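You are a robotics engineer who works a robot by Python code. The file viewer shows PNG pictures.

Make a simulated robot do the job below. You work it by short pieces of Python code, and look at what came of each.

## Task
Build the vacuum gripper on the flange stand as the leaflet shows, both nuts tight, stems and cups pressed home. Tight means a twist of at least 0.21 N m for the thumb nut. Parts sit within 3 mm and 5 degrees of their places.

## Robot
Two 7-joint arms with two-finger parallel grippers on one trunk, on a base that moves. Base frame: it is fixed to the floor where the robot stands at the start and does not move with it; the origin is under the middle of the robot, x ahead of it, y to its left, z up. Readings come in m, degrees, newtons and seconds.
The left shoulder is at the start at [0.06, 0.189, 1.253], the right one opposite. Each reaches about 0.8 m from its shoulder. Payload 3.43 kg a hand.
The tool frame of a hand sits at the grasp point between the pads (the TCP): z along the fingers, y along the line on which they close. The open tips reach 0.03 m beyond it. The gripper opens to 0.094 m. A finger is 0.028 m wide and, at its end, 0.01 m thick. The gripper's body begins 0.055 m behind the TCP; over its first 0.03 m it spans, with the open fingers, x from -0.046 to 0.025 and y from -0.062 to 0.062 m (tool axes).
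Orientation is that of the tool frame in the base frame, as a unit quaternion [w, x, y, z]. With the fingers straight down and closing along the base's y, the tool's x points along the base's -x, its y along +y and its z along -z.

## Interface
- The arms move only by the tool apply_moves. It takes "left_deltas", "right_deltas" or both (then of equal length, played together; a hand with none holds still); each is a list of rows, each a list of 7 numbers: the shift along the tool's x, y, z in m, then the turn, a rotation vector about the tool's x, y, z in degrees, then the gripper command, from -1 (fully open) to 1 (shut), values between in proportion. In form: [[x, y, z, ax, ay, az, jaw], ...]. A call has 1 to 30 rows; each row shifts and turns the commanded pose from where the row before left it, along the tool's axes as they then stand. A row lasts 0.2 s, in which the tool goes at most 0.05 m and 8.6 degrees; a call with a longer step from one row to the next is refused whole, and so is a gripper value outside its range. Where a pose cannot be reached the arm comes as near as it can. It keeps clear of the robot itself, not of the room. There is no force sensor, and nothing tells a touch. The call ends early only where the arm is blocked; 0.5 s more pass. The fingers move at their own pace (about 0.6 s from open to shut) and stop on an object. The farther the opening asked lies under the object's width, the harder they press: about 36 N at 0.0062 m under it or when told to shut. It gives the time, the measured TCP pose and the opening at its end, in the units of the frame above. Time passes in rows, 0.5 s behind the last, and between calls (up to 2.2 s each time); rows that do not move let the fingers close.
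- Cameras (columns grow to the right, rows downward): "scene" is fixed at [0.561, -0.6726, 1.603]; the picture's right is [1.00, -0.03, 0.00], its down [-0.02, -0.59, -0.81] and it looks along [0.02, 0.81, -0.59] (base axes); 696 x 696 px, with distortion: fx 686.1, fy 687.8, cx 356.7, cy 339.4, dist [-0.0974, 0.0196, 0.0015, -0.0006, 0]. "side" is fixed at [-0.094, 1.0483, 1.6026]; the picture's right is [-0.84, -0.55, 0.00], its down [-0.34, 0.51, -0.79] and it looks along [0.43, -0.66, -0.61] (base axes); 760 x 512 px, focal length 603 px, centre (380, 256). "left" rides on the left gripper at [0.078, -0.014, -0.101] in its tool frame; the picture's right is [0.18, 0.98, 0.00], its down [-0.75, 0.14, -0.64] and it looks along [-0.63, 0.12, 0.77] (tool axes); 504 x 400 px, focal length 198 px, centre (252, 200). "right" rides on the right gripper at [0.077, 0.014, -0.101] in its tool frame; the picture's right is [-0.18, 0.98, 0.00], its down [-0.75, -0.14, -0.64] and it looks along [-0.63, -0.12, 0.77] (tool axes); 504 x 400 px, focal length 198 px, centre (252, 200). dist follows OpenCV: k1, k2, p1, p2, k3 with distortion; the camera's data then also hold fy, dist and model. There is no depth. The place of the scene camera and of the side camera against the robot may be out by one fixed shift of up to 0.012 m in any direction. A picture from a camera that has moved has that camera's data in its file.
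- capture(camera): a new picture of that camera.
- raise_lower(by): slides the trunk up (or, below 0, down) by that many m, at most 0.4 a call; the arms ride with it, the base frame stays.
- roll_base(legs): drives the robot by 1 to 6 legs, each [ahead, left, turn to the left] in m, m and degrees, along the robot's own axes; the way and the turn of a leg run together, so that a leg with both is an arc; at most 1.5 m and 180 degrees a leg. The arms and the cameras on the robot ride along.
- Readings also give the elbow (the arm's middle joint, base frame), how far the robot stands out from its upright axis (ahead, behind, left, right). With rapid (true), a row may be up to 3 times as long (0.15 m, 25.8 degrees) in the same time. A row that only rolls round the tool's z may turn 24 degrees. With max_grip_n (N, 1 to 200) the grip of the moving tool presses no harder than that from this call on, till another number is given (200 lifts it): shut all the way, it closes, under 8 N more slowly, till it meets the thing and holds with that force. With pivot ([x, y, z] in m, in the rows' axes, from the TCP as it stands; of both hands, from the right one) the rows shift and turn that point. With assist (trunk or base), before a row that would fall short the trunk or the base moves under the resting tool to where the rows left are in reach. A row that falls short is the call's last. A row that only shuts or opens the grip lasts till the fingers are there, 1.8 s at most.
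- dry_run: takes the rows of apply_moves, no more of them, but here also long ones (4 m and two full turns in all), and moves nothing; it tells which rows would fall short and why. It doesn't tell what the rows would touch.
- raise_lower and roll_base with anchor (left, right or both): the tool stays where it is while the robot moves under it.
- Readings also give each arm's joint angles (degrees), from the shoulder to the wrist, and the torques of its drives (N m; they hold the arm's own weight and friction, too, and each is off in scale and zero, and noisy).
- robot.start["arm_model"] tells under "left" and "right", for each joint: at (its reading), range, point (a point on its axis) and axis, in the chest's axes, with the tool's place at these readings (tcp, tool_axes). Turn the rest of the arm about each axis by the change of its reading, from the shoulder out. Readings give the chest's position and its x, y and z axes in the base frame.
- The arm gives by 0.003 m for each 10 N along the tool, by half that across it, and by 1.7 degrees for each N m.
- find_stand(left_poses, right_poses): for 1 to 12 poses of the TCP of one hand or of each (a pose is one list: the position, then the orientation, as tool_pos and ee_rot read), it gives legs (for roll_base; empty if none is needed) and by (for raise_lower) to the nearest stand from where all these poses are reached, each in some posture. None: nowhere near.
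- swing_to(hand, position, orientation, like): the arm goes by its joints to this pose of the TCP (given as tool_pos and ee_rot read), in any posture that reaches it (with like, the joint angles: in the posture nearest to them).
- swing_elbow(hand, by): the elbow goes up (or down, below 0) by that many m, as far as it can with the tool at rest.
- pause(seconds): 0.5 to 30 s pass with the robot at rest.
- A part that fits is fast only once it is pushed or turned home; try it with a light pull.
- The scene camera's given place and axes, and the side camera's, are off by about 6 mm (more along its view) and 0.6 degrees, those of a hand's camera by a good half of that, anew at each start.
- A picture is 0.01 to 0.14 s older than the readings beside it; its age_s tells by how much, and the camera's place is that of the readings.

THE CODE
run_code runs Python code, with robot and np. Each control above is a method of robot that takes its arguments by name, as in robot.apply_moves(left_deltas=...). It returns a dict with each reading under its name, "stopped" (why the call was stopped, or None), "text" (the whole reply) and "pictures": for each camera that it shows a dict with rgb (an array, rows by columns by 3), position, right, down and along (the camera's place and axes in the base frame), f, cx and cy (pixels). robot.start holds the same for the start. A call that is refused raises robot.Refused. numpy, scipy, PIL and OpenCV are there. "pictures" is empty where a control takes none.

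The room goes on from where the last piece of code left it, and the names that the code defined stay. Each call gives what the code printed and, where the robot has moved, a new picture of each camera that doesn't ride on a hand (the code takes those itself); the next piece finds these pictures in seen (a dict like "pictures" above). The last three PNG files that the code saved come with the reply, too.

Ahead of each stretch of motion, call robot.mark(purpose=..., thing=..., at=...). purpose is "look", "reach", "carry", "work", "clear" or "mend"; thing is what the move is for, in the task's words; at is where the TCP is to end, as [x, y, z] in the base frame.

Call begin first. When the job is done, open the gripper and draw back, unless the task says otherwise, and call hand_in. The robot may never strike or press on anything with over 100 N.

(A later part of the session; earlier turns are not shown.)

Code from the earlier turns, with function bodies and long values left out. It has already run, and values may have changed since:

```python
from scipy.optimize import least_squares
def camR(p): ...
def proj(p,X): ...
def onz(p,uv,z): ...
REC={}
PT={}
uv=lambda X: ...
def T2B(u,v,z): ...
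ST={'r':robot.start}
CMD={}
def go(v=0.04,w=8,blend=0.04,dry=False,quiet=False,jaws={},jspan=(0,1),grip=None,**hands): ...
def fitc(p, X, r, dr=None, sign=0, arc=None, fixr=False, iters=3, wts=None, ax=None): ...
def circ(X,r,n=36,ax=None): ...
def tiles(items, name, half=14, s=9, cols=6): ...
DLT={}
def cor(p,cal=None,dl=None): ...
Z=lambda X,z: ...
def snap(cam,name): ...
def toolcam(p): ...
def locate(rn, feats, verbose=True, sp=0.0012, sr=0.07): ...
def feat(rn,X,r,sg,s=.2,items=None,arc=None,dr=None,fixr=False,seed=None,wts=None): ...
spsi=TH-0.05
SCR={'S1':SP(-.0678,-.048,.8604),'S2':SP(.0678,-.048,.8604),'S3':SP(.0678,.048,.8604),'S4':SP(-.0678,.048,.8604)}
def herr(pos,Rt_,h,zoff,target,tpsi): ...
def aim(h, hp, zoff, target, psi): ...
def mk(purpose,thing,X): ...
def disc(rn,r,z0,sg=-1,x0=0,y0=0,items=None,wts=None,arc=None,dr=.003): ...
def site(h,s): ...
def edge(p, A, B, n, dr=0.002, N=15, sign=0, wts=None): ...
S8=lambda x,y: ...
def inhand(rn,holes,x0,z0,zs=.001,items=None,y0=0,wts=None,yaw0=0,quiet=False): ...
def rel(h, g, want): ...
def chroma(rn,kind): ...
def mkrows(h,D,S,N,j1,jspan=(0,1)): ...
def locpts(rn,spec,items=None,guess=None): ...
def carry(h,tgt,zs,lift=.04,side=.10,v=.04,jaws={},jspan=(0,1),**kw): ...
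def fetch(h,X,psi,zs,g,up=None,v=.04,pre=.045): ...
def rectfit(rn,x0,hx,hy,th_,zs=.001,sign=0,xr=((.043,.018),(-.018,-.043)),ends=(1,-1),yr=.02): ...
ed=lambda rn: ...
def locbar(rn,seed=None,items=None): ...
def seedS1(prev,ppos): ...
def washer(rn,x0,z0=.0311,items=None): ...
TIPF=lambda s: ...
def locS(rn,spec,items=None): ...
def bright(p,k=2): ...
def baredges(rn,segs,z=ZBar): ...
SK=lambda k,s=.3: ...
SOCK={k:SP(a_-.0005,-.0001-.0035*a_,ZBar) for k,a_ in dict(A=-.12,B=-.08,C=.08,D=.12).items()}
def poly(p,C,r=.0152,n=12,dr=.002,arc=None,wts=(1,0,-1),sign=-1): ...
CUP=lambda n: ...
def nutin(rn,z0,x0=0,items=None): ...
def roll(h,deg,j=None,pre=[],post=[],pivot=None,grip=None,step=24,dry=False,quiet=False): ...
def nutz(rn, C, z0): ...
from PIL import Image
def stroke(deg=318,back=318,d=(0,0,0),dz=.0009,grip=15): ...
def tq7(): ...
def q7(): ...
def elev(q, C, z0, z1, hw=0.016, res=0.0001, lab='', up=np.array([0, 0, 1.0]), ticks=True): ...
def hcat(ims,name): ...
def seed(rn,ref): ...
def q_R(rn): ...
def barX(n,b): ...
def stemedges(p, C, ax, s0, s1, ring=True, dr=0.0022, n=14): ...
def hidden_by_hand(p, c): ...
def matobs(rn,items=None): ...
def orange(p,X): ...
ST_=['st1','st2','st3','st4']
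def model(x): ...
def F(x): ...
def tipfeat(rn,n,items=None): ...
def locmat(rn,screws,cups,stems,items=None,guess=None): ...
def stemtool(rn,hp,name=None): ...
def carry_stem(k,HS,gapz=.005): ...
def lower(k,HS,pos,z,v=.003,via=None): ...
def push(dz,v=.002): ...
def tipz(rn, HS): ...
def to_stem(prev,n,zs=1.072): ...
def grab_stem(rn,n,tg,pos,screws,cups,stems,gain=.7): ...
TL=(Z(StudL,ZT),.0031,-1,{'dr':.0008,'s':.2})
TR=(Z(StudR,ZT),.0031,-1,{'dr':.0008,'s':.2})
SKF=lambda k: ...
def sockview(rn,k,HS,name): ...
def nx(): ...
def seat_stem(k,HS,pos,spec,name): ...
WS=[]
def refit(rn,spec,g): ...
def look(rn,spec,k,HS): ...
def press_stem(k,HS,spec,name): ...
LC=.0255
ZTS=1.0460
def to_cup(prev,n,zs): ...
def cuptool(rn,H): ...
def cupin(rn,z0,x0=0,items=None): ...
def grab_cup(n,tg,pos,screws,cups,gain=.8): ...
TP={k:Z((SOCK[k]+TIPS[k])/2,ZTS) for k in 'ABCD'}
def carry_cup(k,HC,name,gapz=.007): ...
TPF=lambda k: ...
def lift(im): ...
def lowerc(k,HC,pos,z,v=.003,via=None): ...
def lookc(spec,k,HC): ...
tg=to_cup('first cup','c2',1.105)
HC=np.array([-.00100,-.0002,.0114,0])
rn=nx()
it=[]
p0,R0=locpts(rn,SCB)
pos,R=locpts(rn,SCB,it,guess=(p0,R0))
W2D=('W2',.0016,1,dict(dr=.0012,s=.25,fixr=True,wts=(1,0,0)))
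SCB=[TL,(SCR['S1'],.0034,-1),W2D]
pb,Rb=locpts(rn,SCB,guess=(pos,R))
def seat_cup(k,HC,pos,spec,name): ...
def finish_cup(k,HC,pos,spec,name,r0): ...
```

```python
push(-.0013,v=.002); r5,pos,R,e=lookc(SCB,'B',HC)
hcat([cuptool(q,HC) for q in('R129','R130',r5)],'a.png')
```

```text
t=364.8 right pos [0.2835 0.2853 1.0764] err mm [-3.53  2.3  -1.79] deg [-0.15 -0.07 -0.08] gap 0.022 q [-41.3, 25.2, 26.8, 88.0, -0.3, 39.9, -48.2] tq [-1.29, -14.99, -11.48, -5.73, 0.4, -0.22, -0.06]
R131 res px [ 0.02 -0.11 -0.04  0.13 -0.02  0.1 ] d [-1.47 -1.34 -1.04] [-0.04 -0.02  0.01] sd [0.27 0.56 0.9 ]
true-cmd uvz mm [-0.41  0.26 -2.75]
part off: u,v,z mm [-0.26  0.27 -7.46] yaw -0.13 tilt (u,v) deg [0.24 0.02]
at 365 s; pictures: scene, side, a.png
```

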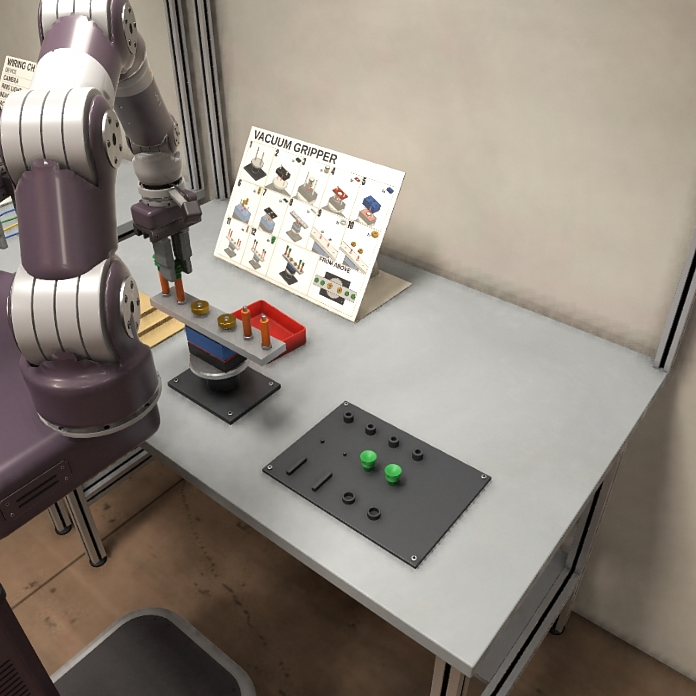

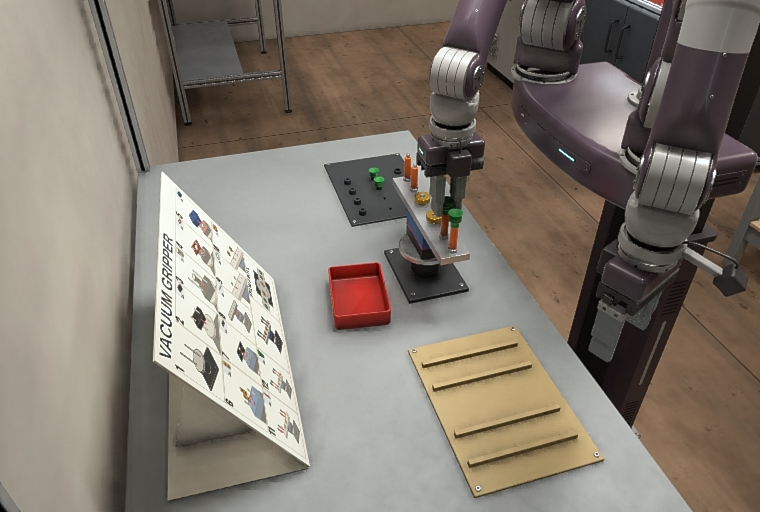

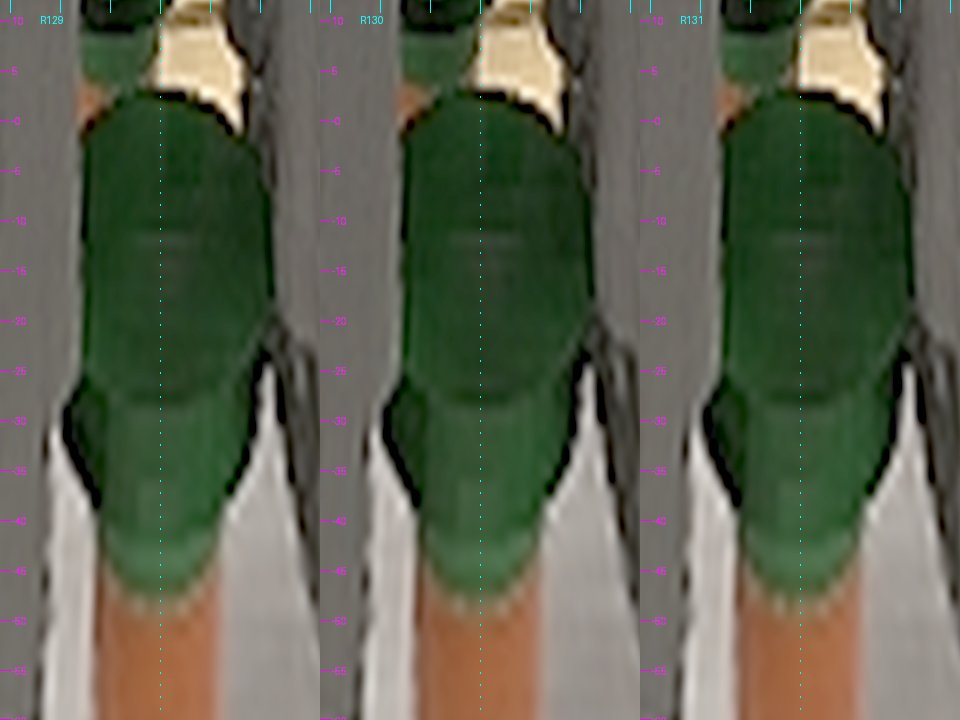

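```python
it=[];HO={}
for n in ['st1','st2','st3','st4']:
    Xs=[]
    for rn in ['R113','R114','R123','R124']:
        p=cor(REC[rn]); X0=Z(PT[n],.863); c=proj(p,X0)
        if not(20<c[0]<484 and 20<c[1]<200) or hidden_by_hand(p,c+[8,0]): continue
        X,rr,e=fitc(p,X0,.0047,dr=.0015,sign=1);X,rr,e=fitc(p,X,rr,dr=.001,sign=1)
        it.append((p,proj(p,X),proj(p,circ(X,rr,16)),f'{rn}{n} r{rr*1000:.2f}')); Xs.append(X); print(rn,n,np.round(uv(X-X0)*1000,2),round(rr*1000,2))
    if Xs: HO[n]=np.mean(Xs,0)
tiles(it,'a.png',half=20,s=4,cols=8)
tg=to_cup('second cup','c3',1.105)
rn=nx(); snap('right',rn)
Image.fromarray(REC[rn]['rgb']).resize((1008,800),Image.BICUBIC).save('b.png')
```

```text
R114 st1 [-1.55  1.46  0.  ] 4.53
R113 st2 [-0.45  1.31  0.  ] 4.67
R114 st2 [-0.69  1.33  0.  ] 4.65
R124 st2 [-1.45  1.03  0.  ] 4.56
R113 st3 [0.27 1.41 0.  ] 4.65
R114 st3 [0.1  1.51 0.  ] 4.6
R123 st3 [-0.56  1.85  0.  ] 4.61
R124 st3 [-0.89  1.34  0.  ] 4.55
R123 st4 [0.54 1.65 0.  ] 4.67
R124 st4 [-0.05  1.27  0.  ] 4.55
t=369.7 right pos [0.5884 0.0321 0.901 ] err mm [-1.81  0.31 -1.3 ] deg [ 0.    0.   -0.19] gap 0.04 q [21.3, 37.5, 43.8, 90.2, 0.0, 8.4, -111.1] tq [-1.04, -12.59, -7.88, -2.65, 0.13, -0.07, 0.0]
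at 370 s; pictures: scene, side, a.png, b.png
```

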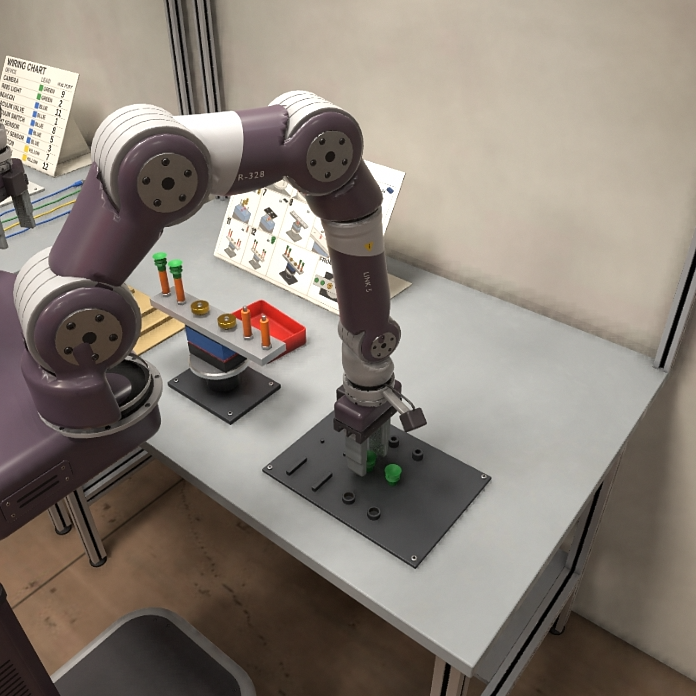

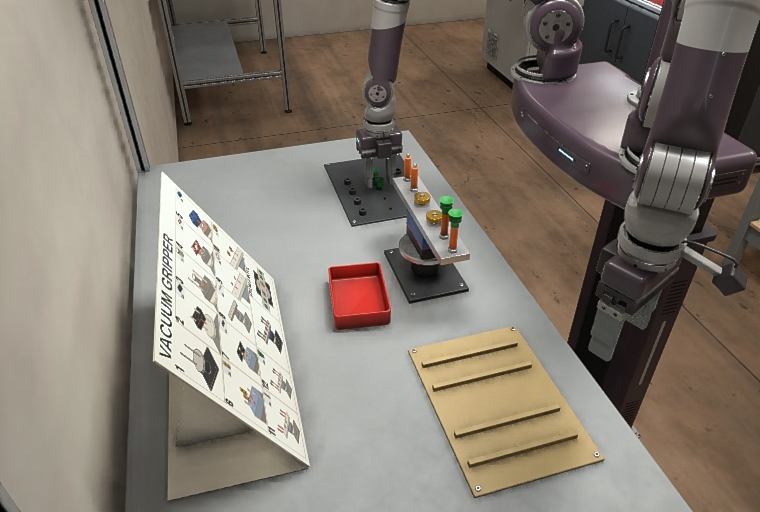

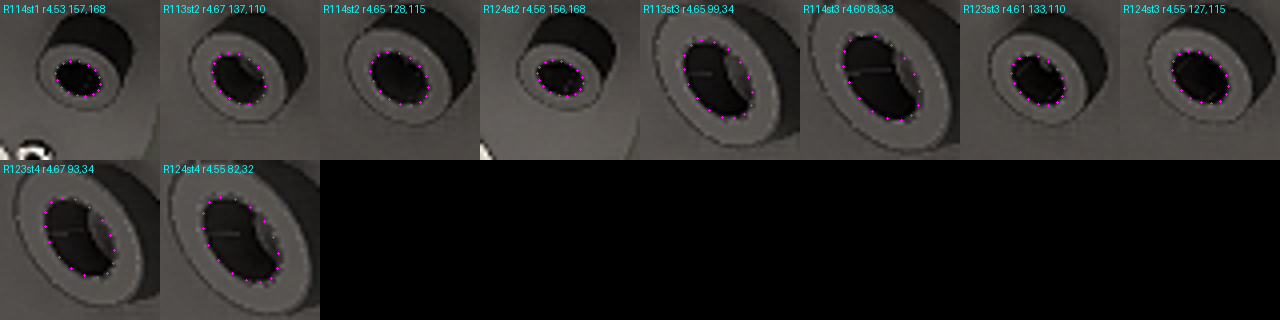

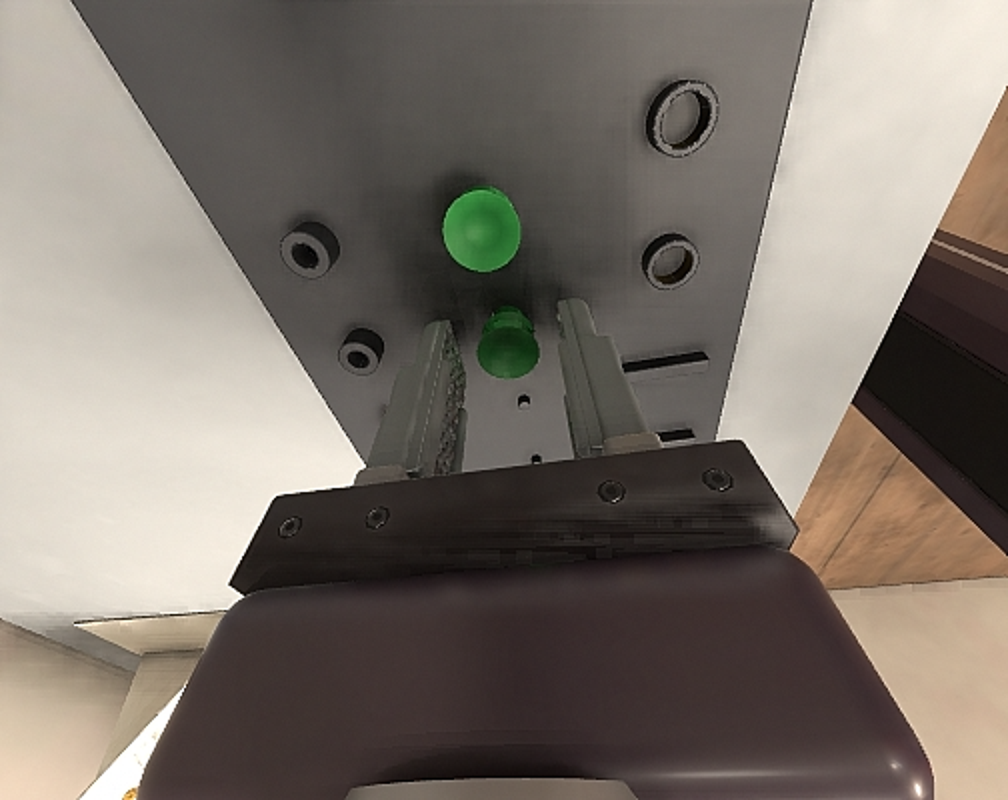

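```python
o=[(r_,n,proj(cor(REC[r_]),X)) for n in HO for r_ in ['R113','R114','R123','R124'] for X in [None] if False]
obs=[(lab.split(' ')[0][:4],lab.split(' ')[0][4:],c) for p,c,pts,lab in it]
f=lambda x:np.concatenate([proj(cor(REC[r_]),Z(PT[n],x[2])+[x[0],x[1],0])-c for r_,n,c in obs])
s_=least_squares(f,[0,0,.865],x_scale=.001); print(s_.x,np.round(np.sqrt(np.mean(s_.fun**2)),2))
HO={n:Z(PT[n],s_.x[2])+[s_.x[0],s_.x[1],0] for n in ST_}
EXTRA=[(HO['st3'],.0046,1),(HO['st4'],.0046,1)]
def locmat(rn,screws,cups,stems,items=None,guess=None):
    pos,R=guess or CMD['right']; t=toolcam(REC[rn]); q=cor(REC[rn],dl=0)
    DLT[rn]=np.r_[camR(q).T@(pos+R@t['position']-q['position']),0,0,0]
    for k in range(3):
        it=[];fs=[];p=cor(REC[rn])
        for X,r,sg in [(PT[n],.0035,-1) for n in screws]+EXTRA:
            c=proj(p,X)
            if 8<c[0]<496 and 8<c[1]<300 and not hidden_by_hand(p,c): fs.append(feat(rn,X,r,sg,items=it,dr=.0028 if k==0 else .0013))
        for n in cups:
            cs=proj(p,circ(PT[n],.0125,16))
            if cs.min()>1 and cs[:,0].max()<503:
                d=PT[n]-p['position']; az=np.degrees(np.arctan2(d[1],d[0]))
                X,rr,e=fitc(p,PT[n],.012,dr=.004 if k==0 else .0015,sign=-1,wts=(-1,1,0),arc=[(az-95,az+95)],fixr=True);X,rr,e=fitc(p,X,.012,dr=.0012,sign=-1,wts=(-1,1,0),arc=[(az-95,az+95)],fixr=True)
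                fs.append((PT[n],proj(p,X),.25)); it.append((p,proj(p,X),proj(p,circ(X,.012,24)),n))
        out=locate(rn,fs,verbose=k==2,sp=.002)
    if items is not None: items+=it
    print('true-cmd uvz mm',np.round(uv(out[0]-CMD['right'][0])*1000,2)); return out
it=[];pos,R=locmat(rn,[],['c3','c4'],[],it); R3pre=rn
print('cup in tool',np.round(R.T@(PT['c3']-pos)*1000,2))
tiles(it,'c.png',half=26,s=4,cols=7)
assert np.linalg.norm(pos-CMD['right'][0])<.003
HC=grab_cup('c3',tg,pos,[],['c3','c4']); print(HC)
```

```text
[ 0.     -0.0001  0.8655] 0.39
R132 res px [ 0.08 -0.12 -0.07  0.04  0.05  0.13 -0.05 -0.03] d [-1.77 -0.17 -1.39] [ 0.01  0.   -0.  ] sd [0.21 0.22 0.33]
true-cmd uvz mm [-0.4  -0.03 -1.39]
cup in tool [-0.06 -0.32 21.68]
R133 res px [-0.02 -0.08  0.02  0.   -0.01  0.19 -0.01 -0.06] d [-1.92  0.05 -1.46] [ 0.   -0.01  0.01] sd [0.19 0.2  0.3 ]
true-cmd uvz mm [-0.37 -0.4  -0.01]
cup in tool [-0.14 -0.72 11.79  0.  ]
t=371.7 right pos [0.5891 0.0323 0.8907] err mm [-1.11  0.51  0.4 ] deg [-0.22  0.08 -0.08] gap 0.0226 q [21.3, 39.5, 44.0, 88.7, -0.7, 7.9, -110.3] tq [-0.49, -12.21, -6.89, -1.7, 0.23, 0.11, -0.07]
R133 rim in tool [-0.61 -0.83 11.79] 0.06
R134 rim in tool [-1.43 -0.56 11.79] 0.13
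[-0.001  -0.0005  0.0118  0.    ]
at 372 s; pictures: scene, side, c.png, a.png, b.png
```

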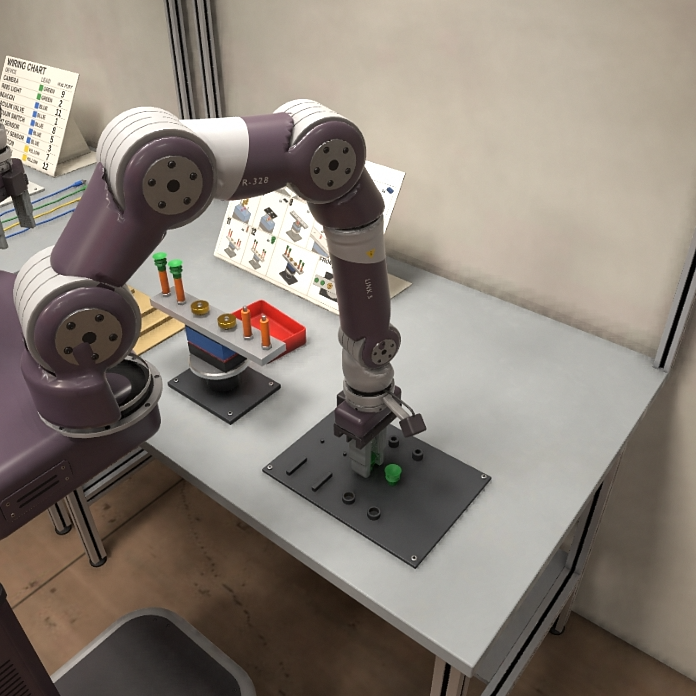

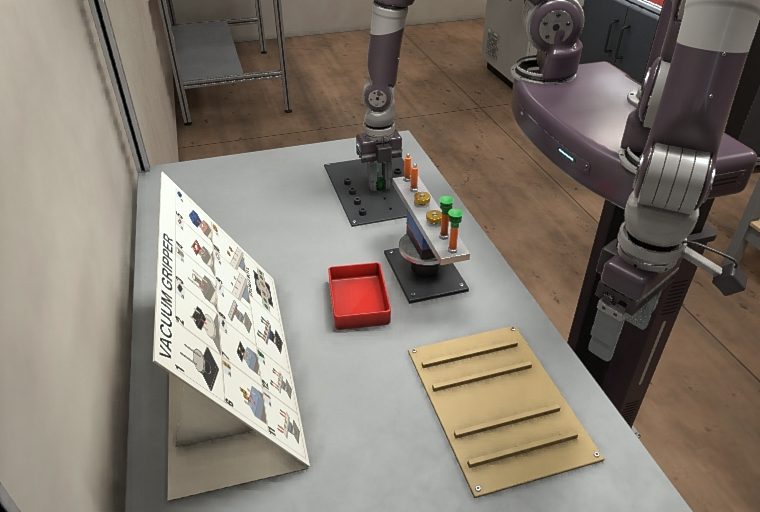

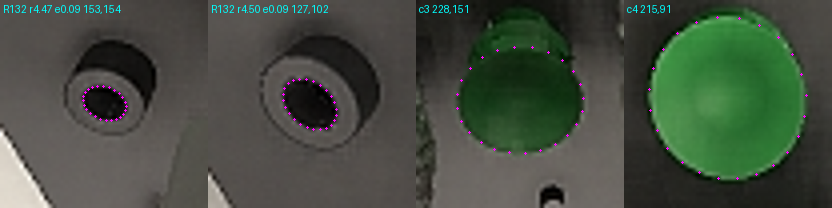

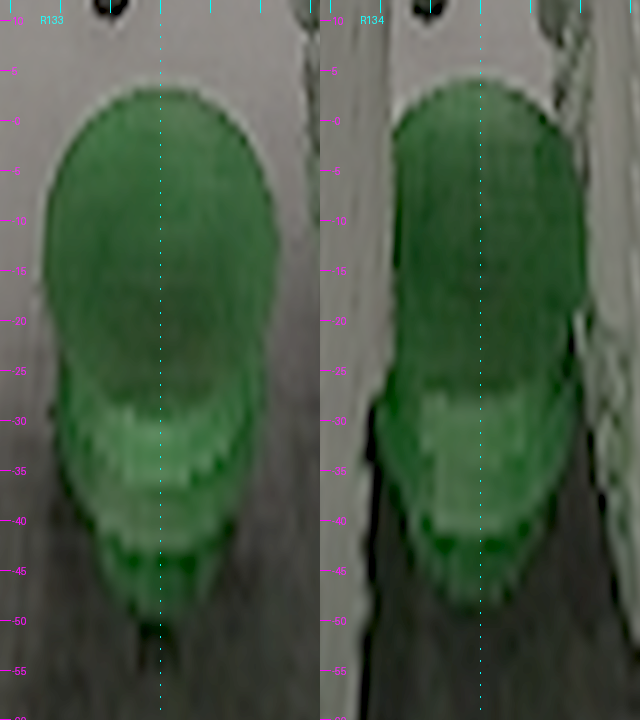

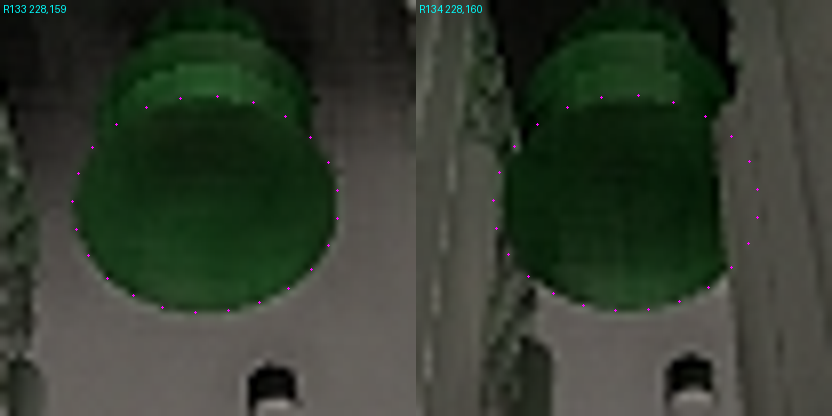

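```python
HC=np.array([-.00100,-.0002,.0118,0])
carry_cup('C',HC,'third cup')
rn=nx(); snap('right',rn); it=[]
SCC=[(SCR['S2'],.0034,-1),('M1',.0035,-1,dict(s=.3)),('M4',.0035,-1,dict(s=.3))]
p0,R0=locpts(rn,SCC); pos,R=locpts(rn,SCC+[TPF('D')],it,guess=(p0,R0))
e,dy=herr(pos,R,HC,LC,TP['C'],spsi)
tiles(it,'a.png',half=20,s=5)
Image.fromarray(REC[rn]['rgb']).resize((1008,800),Image.BICUBIC).save('b.png')
hcat([cuptool('R116',np.array([-.00085,0,.012,0])),cuptool(rn,HC),lift(elev(cor(REC['R116']),TP['A'],.965,1.075,lab='A')),lift(elev(cor(REC[rn]),TP['C'],.965,1.075,lab='C'))],'c.png')
```

```text
t=375.2 right pos [0.4055 0.1823 1.0906] err mm [-3.85  1.51  0.3 ] deg [-0.11  0.04 -0.23] gap 0.0226 q [-20.2, 9.1, 32.3, 106.4, 0.1, 32.2, -69.5] tq [-0.76, -10.29, -8.87, -4.25, 0.1, 0.03, 0.01]
R135 res px [ 0.01 -0.02 -0.04  0.  ] d [-1.18 -1.09 -1.28] [ 0.01 -0.01 -0.01] sd [0.49 0.57 0.66]
true-cmd uvz mm [-1.55 -0.35 -0.7 ]
R135 res px [-0.03 -0.01 -0.1   0.01  0.07 -0.02] d [-1.   -1.12 -1.27] [ 0.01 -0.02 -0.02] sd [0.28 0.36 0.66]
true-cmd uvz mm [-1.56 -0.49 -0.73]
part off: u,v,z mm [-1.57 -0.5   6.27] yaw -0.25 tilt (u,v) deg [-0.02 -0.02]
at 375 s; pictures: scene, side, a.png, b.png, c.png
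```

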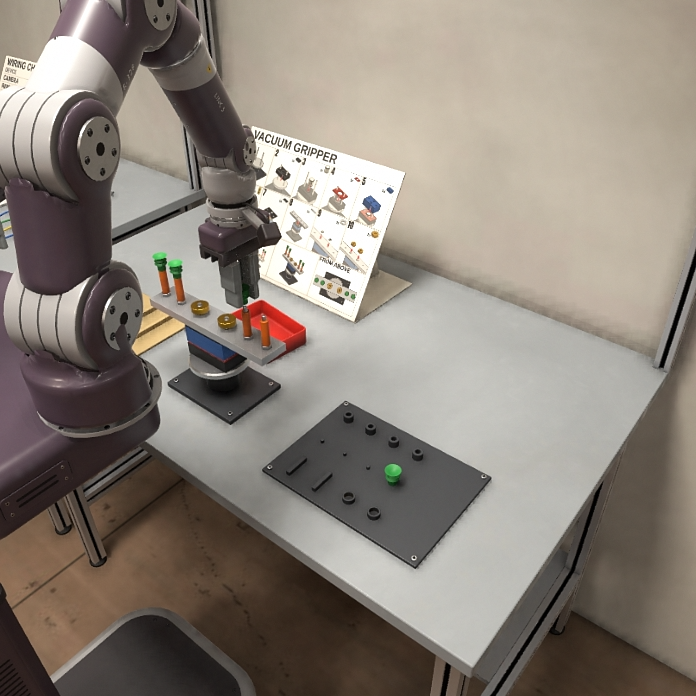

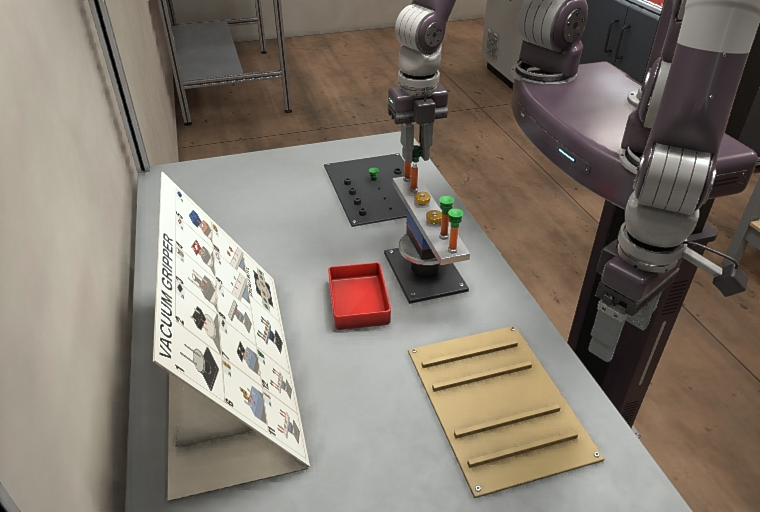

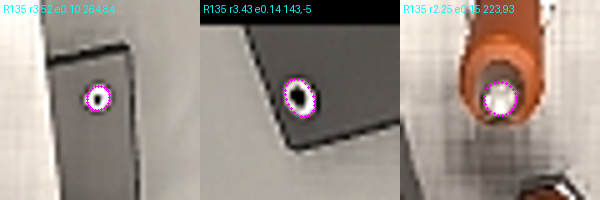

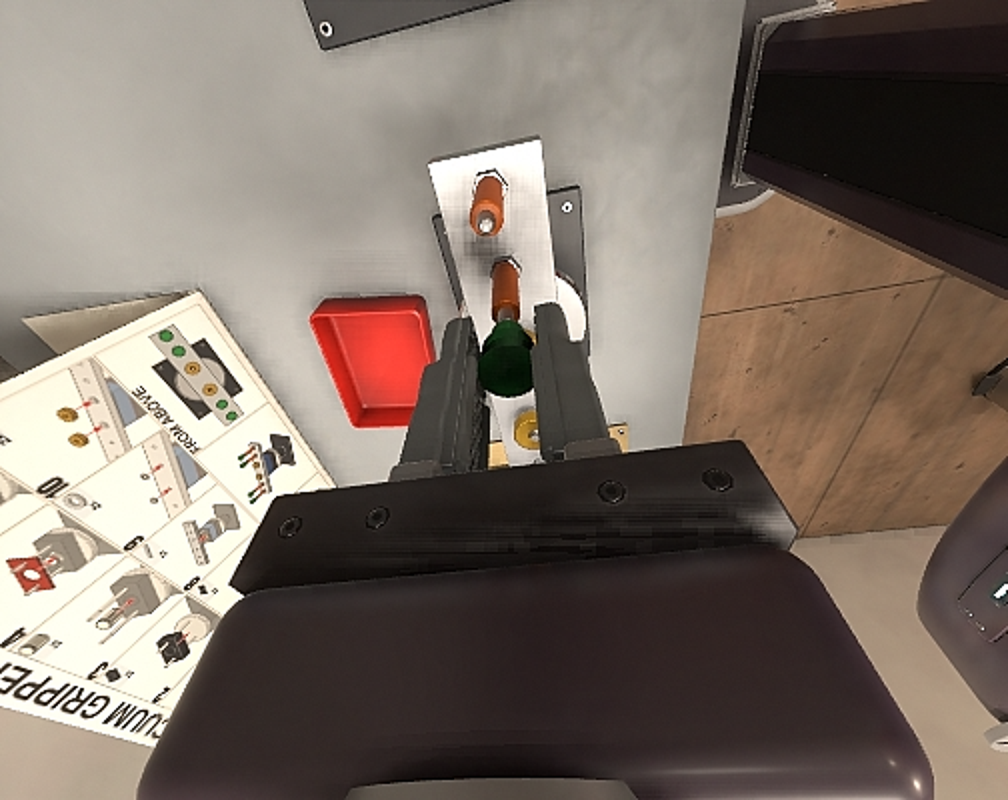

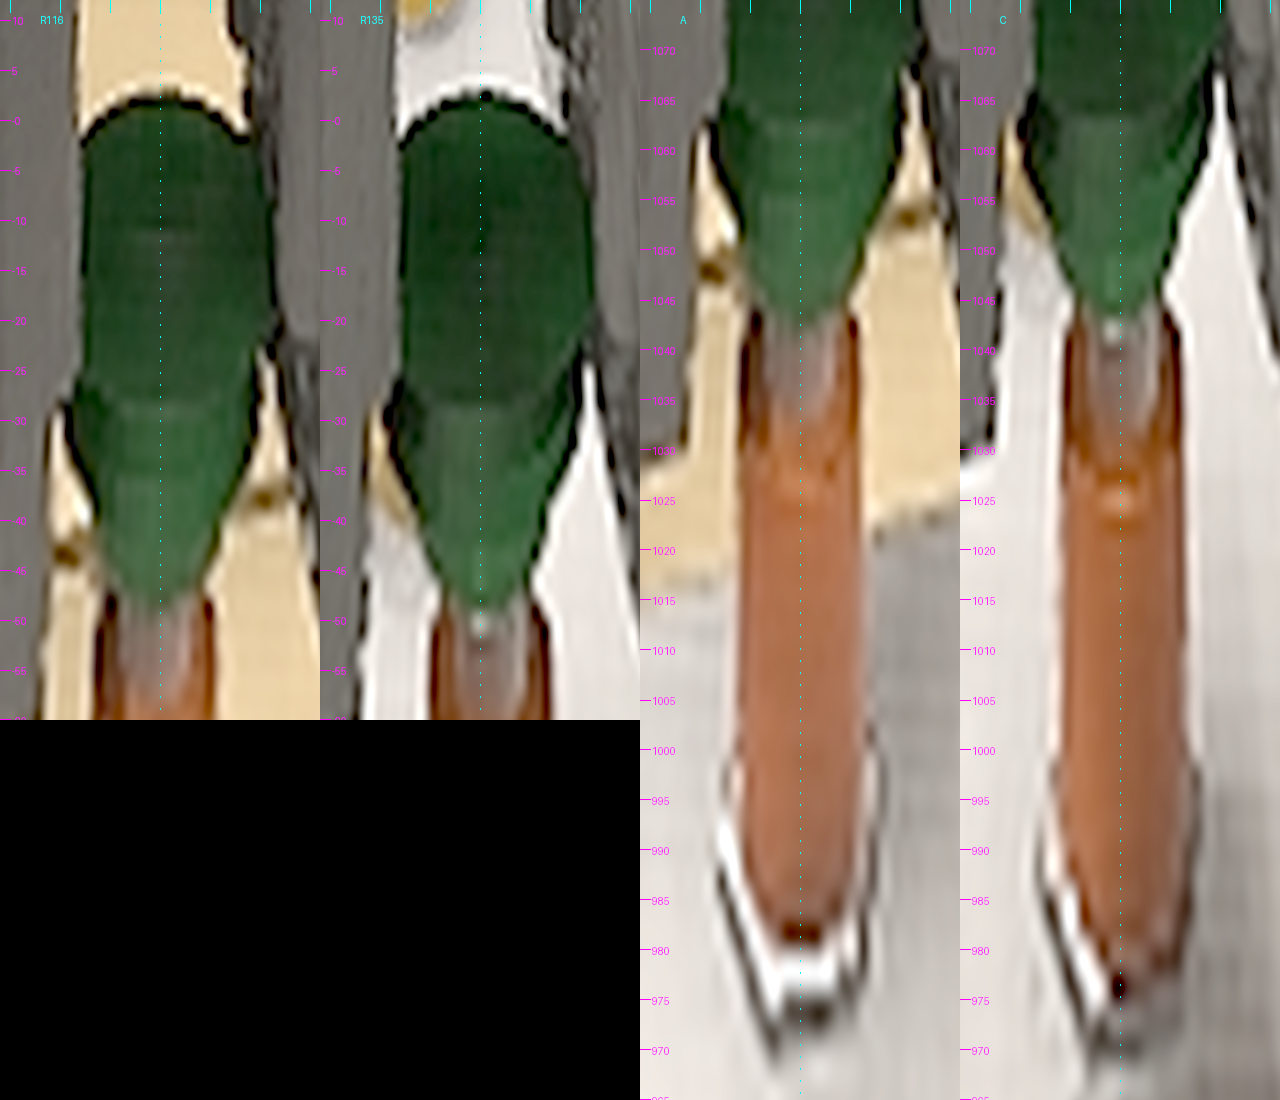

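```python
TP['C']=Z(SOCK['C'],ZTS)+T2B(.0001,-.0001,0)-T2B(0,0,0)
def finish_cup(k,HC,pos,spec,name,r0):
    t1=ST['r']['right_joint torques'][1]
    c=CMD['right'][0]; lowerc(k,HC,c+(pos-c)*[.7,.7,.7],-.003,v=.0015,via=.0005)
    t2=ST['r']['right_joint torques'][1]
    r1,pos,R,e=lookc(spec,k,HC); hcat([cuptool(q,HC) for q in(r0,r1)],'a.png')
    if e[2]>-.0017 or t2-t1>1.2: print('not on'); return
    mk('work',name,CMD['right'][0]-[0,0,.004])
    p,R=CMD['right']; go(right=[(p-[0,0,.0098],R)],v=.0025,grip=30)
    t3=ST['r']['right_joint torques'][1]
    r2,pos,R,e=lookc(spec,k,HC); hcat([cuptool(q,HC) for q in(r0,r1,r2)],'a.png')
    if e[2]>-.0055 or e[2]<-.009: print('not home?'); return
    over=(t3-(t1+t2)/2)/.97*.001; print('over',over,(pos-CMD['right'][0])[2])
    push(-(over+.0017),v=.004); r3,pos,R,e2=lookc(spec,k,HC)
    print('moved by the pull mm',round((e2[2]-e[2])*1000,2),'j2 torque free',t1,t2,'pressing',t3,'pulling',ST['r']['right_joint torques'][1])
    hcat([cuptool(q,HC) for q in(r0,r1,r2,r3)],'a.png')
seat_cup('C',HC,pos,SCC+[TPF('D')],'third cup')
```

```text
t=375.9 right pos [0.4079 0.1812 1.0852] err mm [-1.6   0.77  0.1 ] deg [-0.11  0.04 -0.23] gap 0.0226 q [-19.9, 9.5, 32.7, 106.4, 0.1, 31.5, -69.9] tq [-0.92, -10.1, -8.59, -4.13, 0.06, -0.08, 0.03]
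R136 res px [-0.01 -0.01 -0.01 -0.04 -0.01  0.01] d [-2.48 -1.82 -1.68] [ 0.02 -0.01 -0.  ] sd [0.28 0.34 0.65]
true-cmd uvz mm [ 0.54 -0.13  0.77]
part off: u,v,z mm [ 0.51 -0.18  2.57] yaw -0.22 tilt (u,v) deg [-0.06 -0.08]
t=377.4 right pos [0.4066 0.1802 1.0809] err mm [-2.9  -0.23  0.6 ] deg [ 0.04  0.11 -0.23] gap 0.0226 q [-19.9, 10.1, 33.2, 106.2, 0.2, 30.4, -70.0] tq [-0.22, -9.54, -8.23, -4.11, 0.06, 0.16, -0.03]
R137 res px [ 0.06  0.07 -0.01 -0.03 -0.07 -0.07] d [-1.29 -1.45 -2.02] [-0.01  0.    0.01] sd [0.27 0.33 0.63]
true-cmd uvz mm [ 0.01  0.18 -1.15]
part off: u,v,z mm [-0.01  0.17 -4.15] yaw -0.17 tilt (u,v) deg [-0.03 -0.02]
t=378.6 right pos [0.406  0.1809 1.0762] err mm [-3.5   0.47  5.7 ] deg [ 0.04  0.11 -0.23] gap 0.0226 q [-19.9, 10.8, 33.5, 105.8, 0.2, 29.9, -70.0] tq [-1.35, -4.5, -3.47, -1.63, 0.27, -0.08, -0.02]
R138 res px [ 0.05 -0.06  0.05  0.01 -0.1   0.03] d [-2.1  -1.78 -0.75] [0.02 0.02 0.  ] sd [0.27 0.31 0.62]
true-cmd uvz mm [-0.05 -0.04  5.71]
part off: u,v,z mm [-0.14 -0.03 -7.09] yaw -0.24 tilt (u,v) deg [-0.14  0.  ]
over 0.005484536082474227 0.0057095440078633874
t=379.2 right pos [0.4062 0.1809 1.0762] err mm [-3.3   0.47 -1.48] deg [-0.07  0.15 -0.23] gap 0.0226 q [-19.9, 10.6, 33.4, 106.0, 0.3, 30.0, -70.0] tq [-0.79, -10.63, -8.45, -3.42, 0.19, 0.26, -0.07]
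R139 res px [-0.01 -0.11  0.01  0.02 -0.02  0.07] d [-2.07 -1.82 -0.56] [ 0.03 -0.   -0.01] sd [0.26 0.32 0.62]
true-cmd uvz mm [-0.03  0.15 -1.67]
part off: u,v,z mm [-0.12  0.09 -7.29] yaw -0.25 tilt (u,v) deg [-0.14 -0.09]
moved by the pull mm -0.2 j2 torque free -10.1 -9.54 pressing -4.5 pulling -10.63
at 379 s; pictures: scene, side, a.png
```

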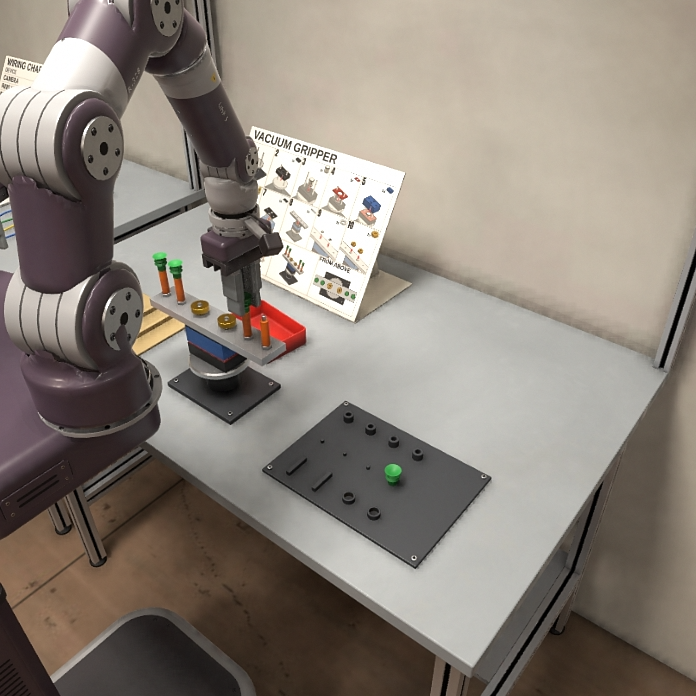

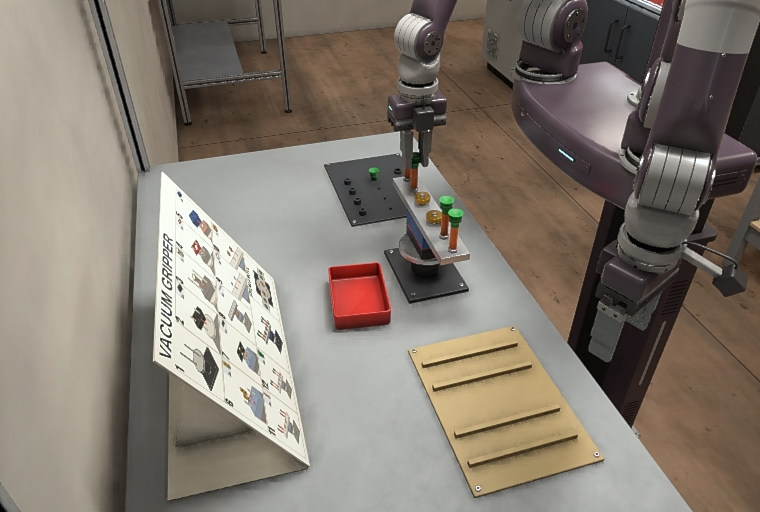

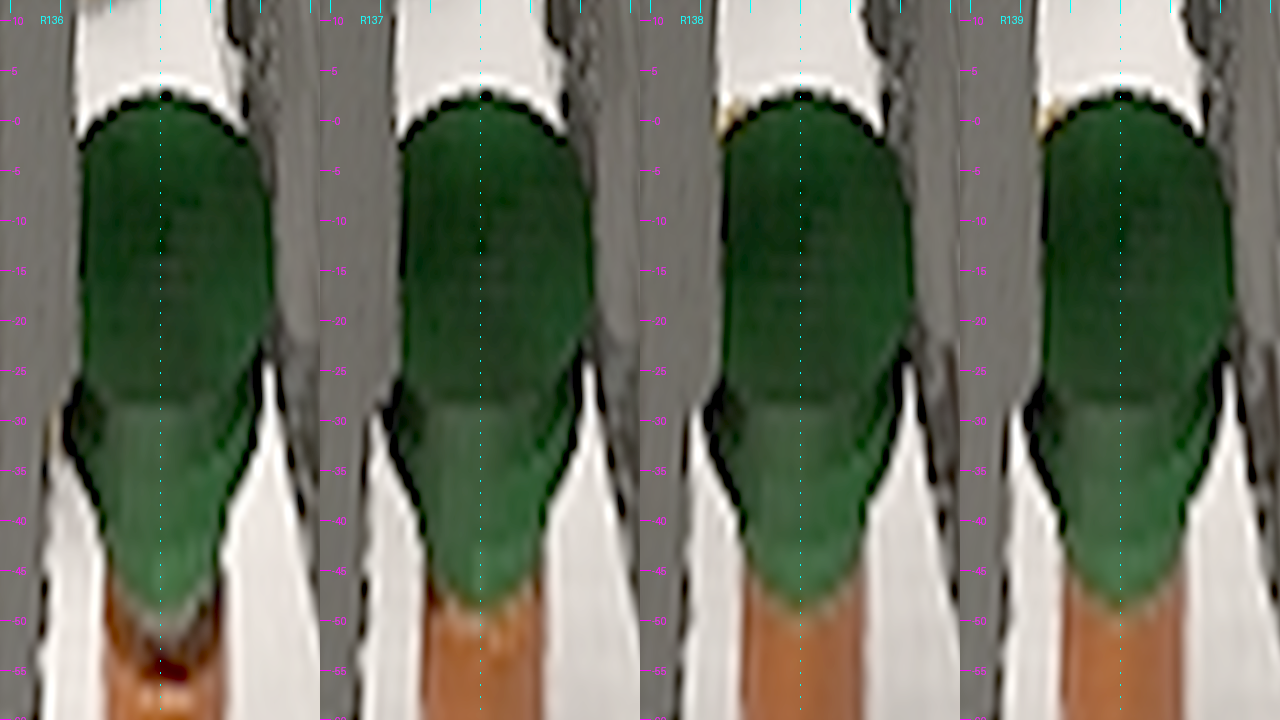

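```python
push(-.0012,v=.002); r5,pos,R,e=lookc(SCC+[TPF('D')],'C',HC)
hcat([cuptool(q,HC) for q in('R138','R139',r5)],'a.png')
```

```text
t=379.6 right pos [0.4062 0.181  1.0762] err mm [-3.3   0.57 -2.68] deg [-0.18  0.19 -0.33] gap 0.0226 q [-19.9, 10.6, 33.4, 106.0, 0.3, 30.1, -70.0] tq [-1.36, -12.06, -10.8, -5.17, 0.13, 0.09, -0.02]
R140 res px [-0.01  0.07 -0.07  0.02  0.02 -0.11] d [-1.7  -1.75 -0.95] [-0.02 -0.02 -0.01] sd [0.26 0.32 0.61]
true-cmd uvz mm [-0.43  0.38 -3.59]
part off: u,v,z mm [-0.46  0.23 -8.01] yaw -0.28 tilt (u,v) deg [-0.04 -0.23]
at 380 s; pictures: scene, side, a.png
```

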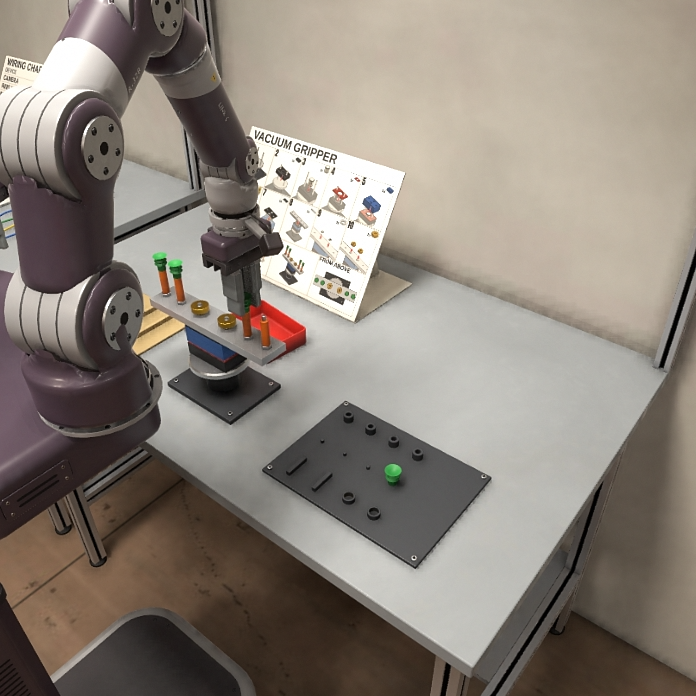

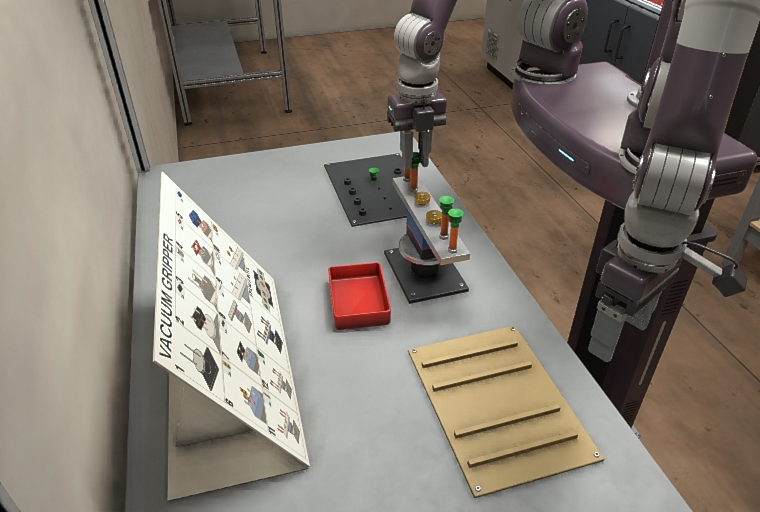

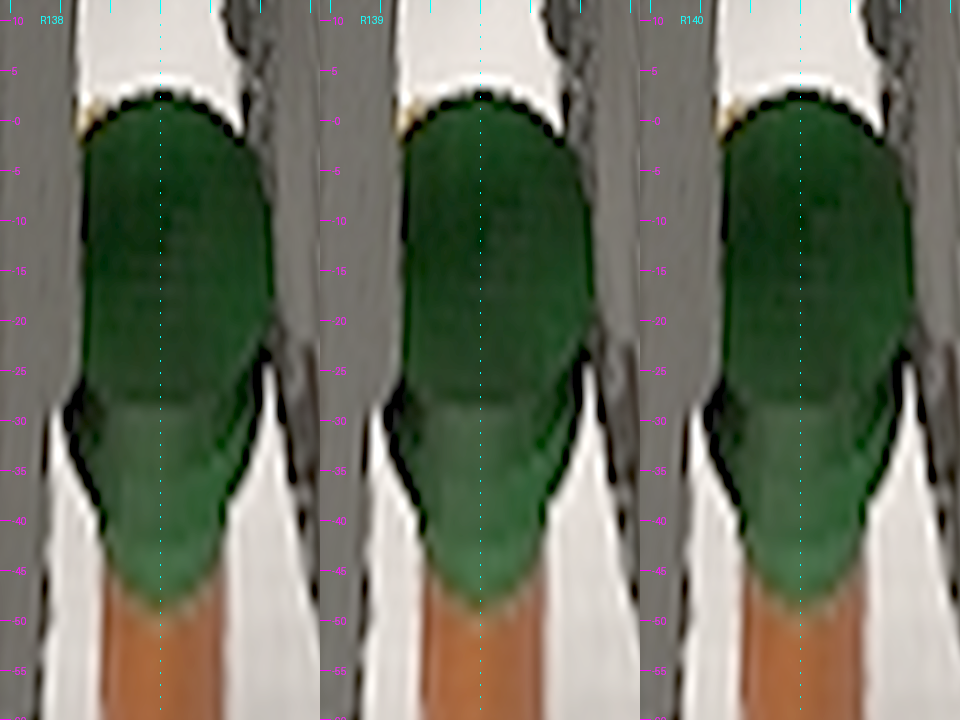

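```python
for n,sd in [('rgA',(335,130.5)),('rgB',(341,59))]:
    p=cor(REC['R132']); X,rr,e=fitc(p,onz(p,np.array(sd),.8605),.0102,dr=.0015,sign=-1); print(n,uv(X),rr,e); PT[n]=X; RRG=rr
EXTRA=[(HO['st4'],.0046,1)]
tg=to_cup('third cup','c4',1.105)
rn=nx(); snap('right',rn)
it=[];pos,R=locmat(rn,['M2','M3'],['c4'],[],it)
p=cor(REC[rn])
for n in['rgA','rgB']:
    X,rr,e=fitc(p,PT[n],.0102,dr=.0015,sign=-1); print(n,np.round(uv(X-PT[n])*1000,2),rr)
print('cup in tool',np.round(R.T@(PT['c4']-pos)*1000,2))
tiles(it,'a.png',half=26,s=4,cols=7)
Image.fromarray(REC[rn]['rgb']).resize((1008,800),Image.BICUBIC).save('b.png')
```

```text
rgA [0.4506 0.3362 0.8605] 0.010212235251893133 0.2844196590015644
rgB [0.4945 0.3355 0.8605] 0.009132135097636293 0.18659687298168243
t=384.1 right pos [0.6244 0.0034 0.9032] err mm [-0.42  0.15  0.9 ] deg [-0.18  0.19 -0.33] gap 0.0401 q [28.2, 39.8, 41.1, 87.3, -0.4, 11.9, -117.6] tq [-1.06, -13.78, -8.1, -2.59, 0.14, -0.07, -0.01]
R141 res px [-0.03  0.04 -0.02 -0.07  0.09  0.  ] d [-0.69 -0.01 -0.8 ] [ 0.01  0.   -0.02] sd [0.23 0.23 0.22]
true-cmd uvz mm [0.54 0.28 0.55]
rgA [ 0.69 -0.04  0.  ] 0.01087331286767298
rgB [-0.41 -0.34  0.  ] 0.008847960781077892
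cup in tool [-1.04 -0.09 23.62]
at 384 s; pictures: scene, side, a.png, b.png
```

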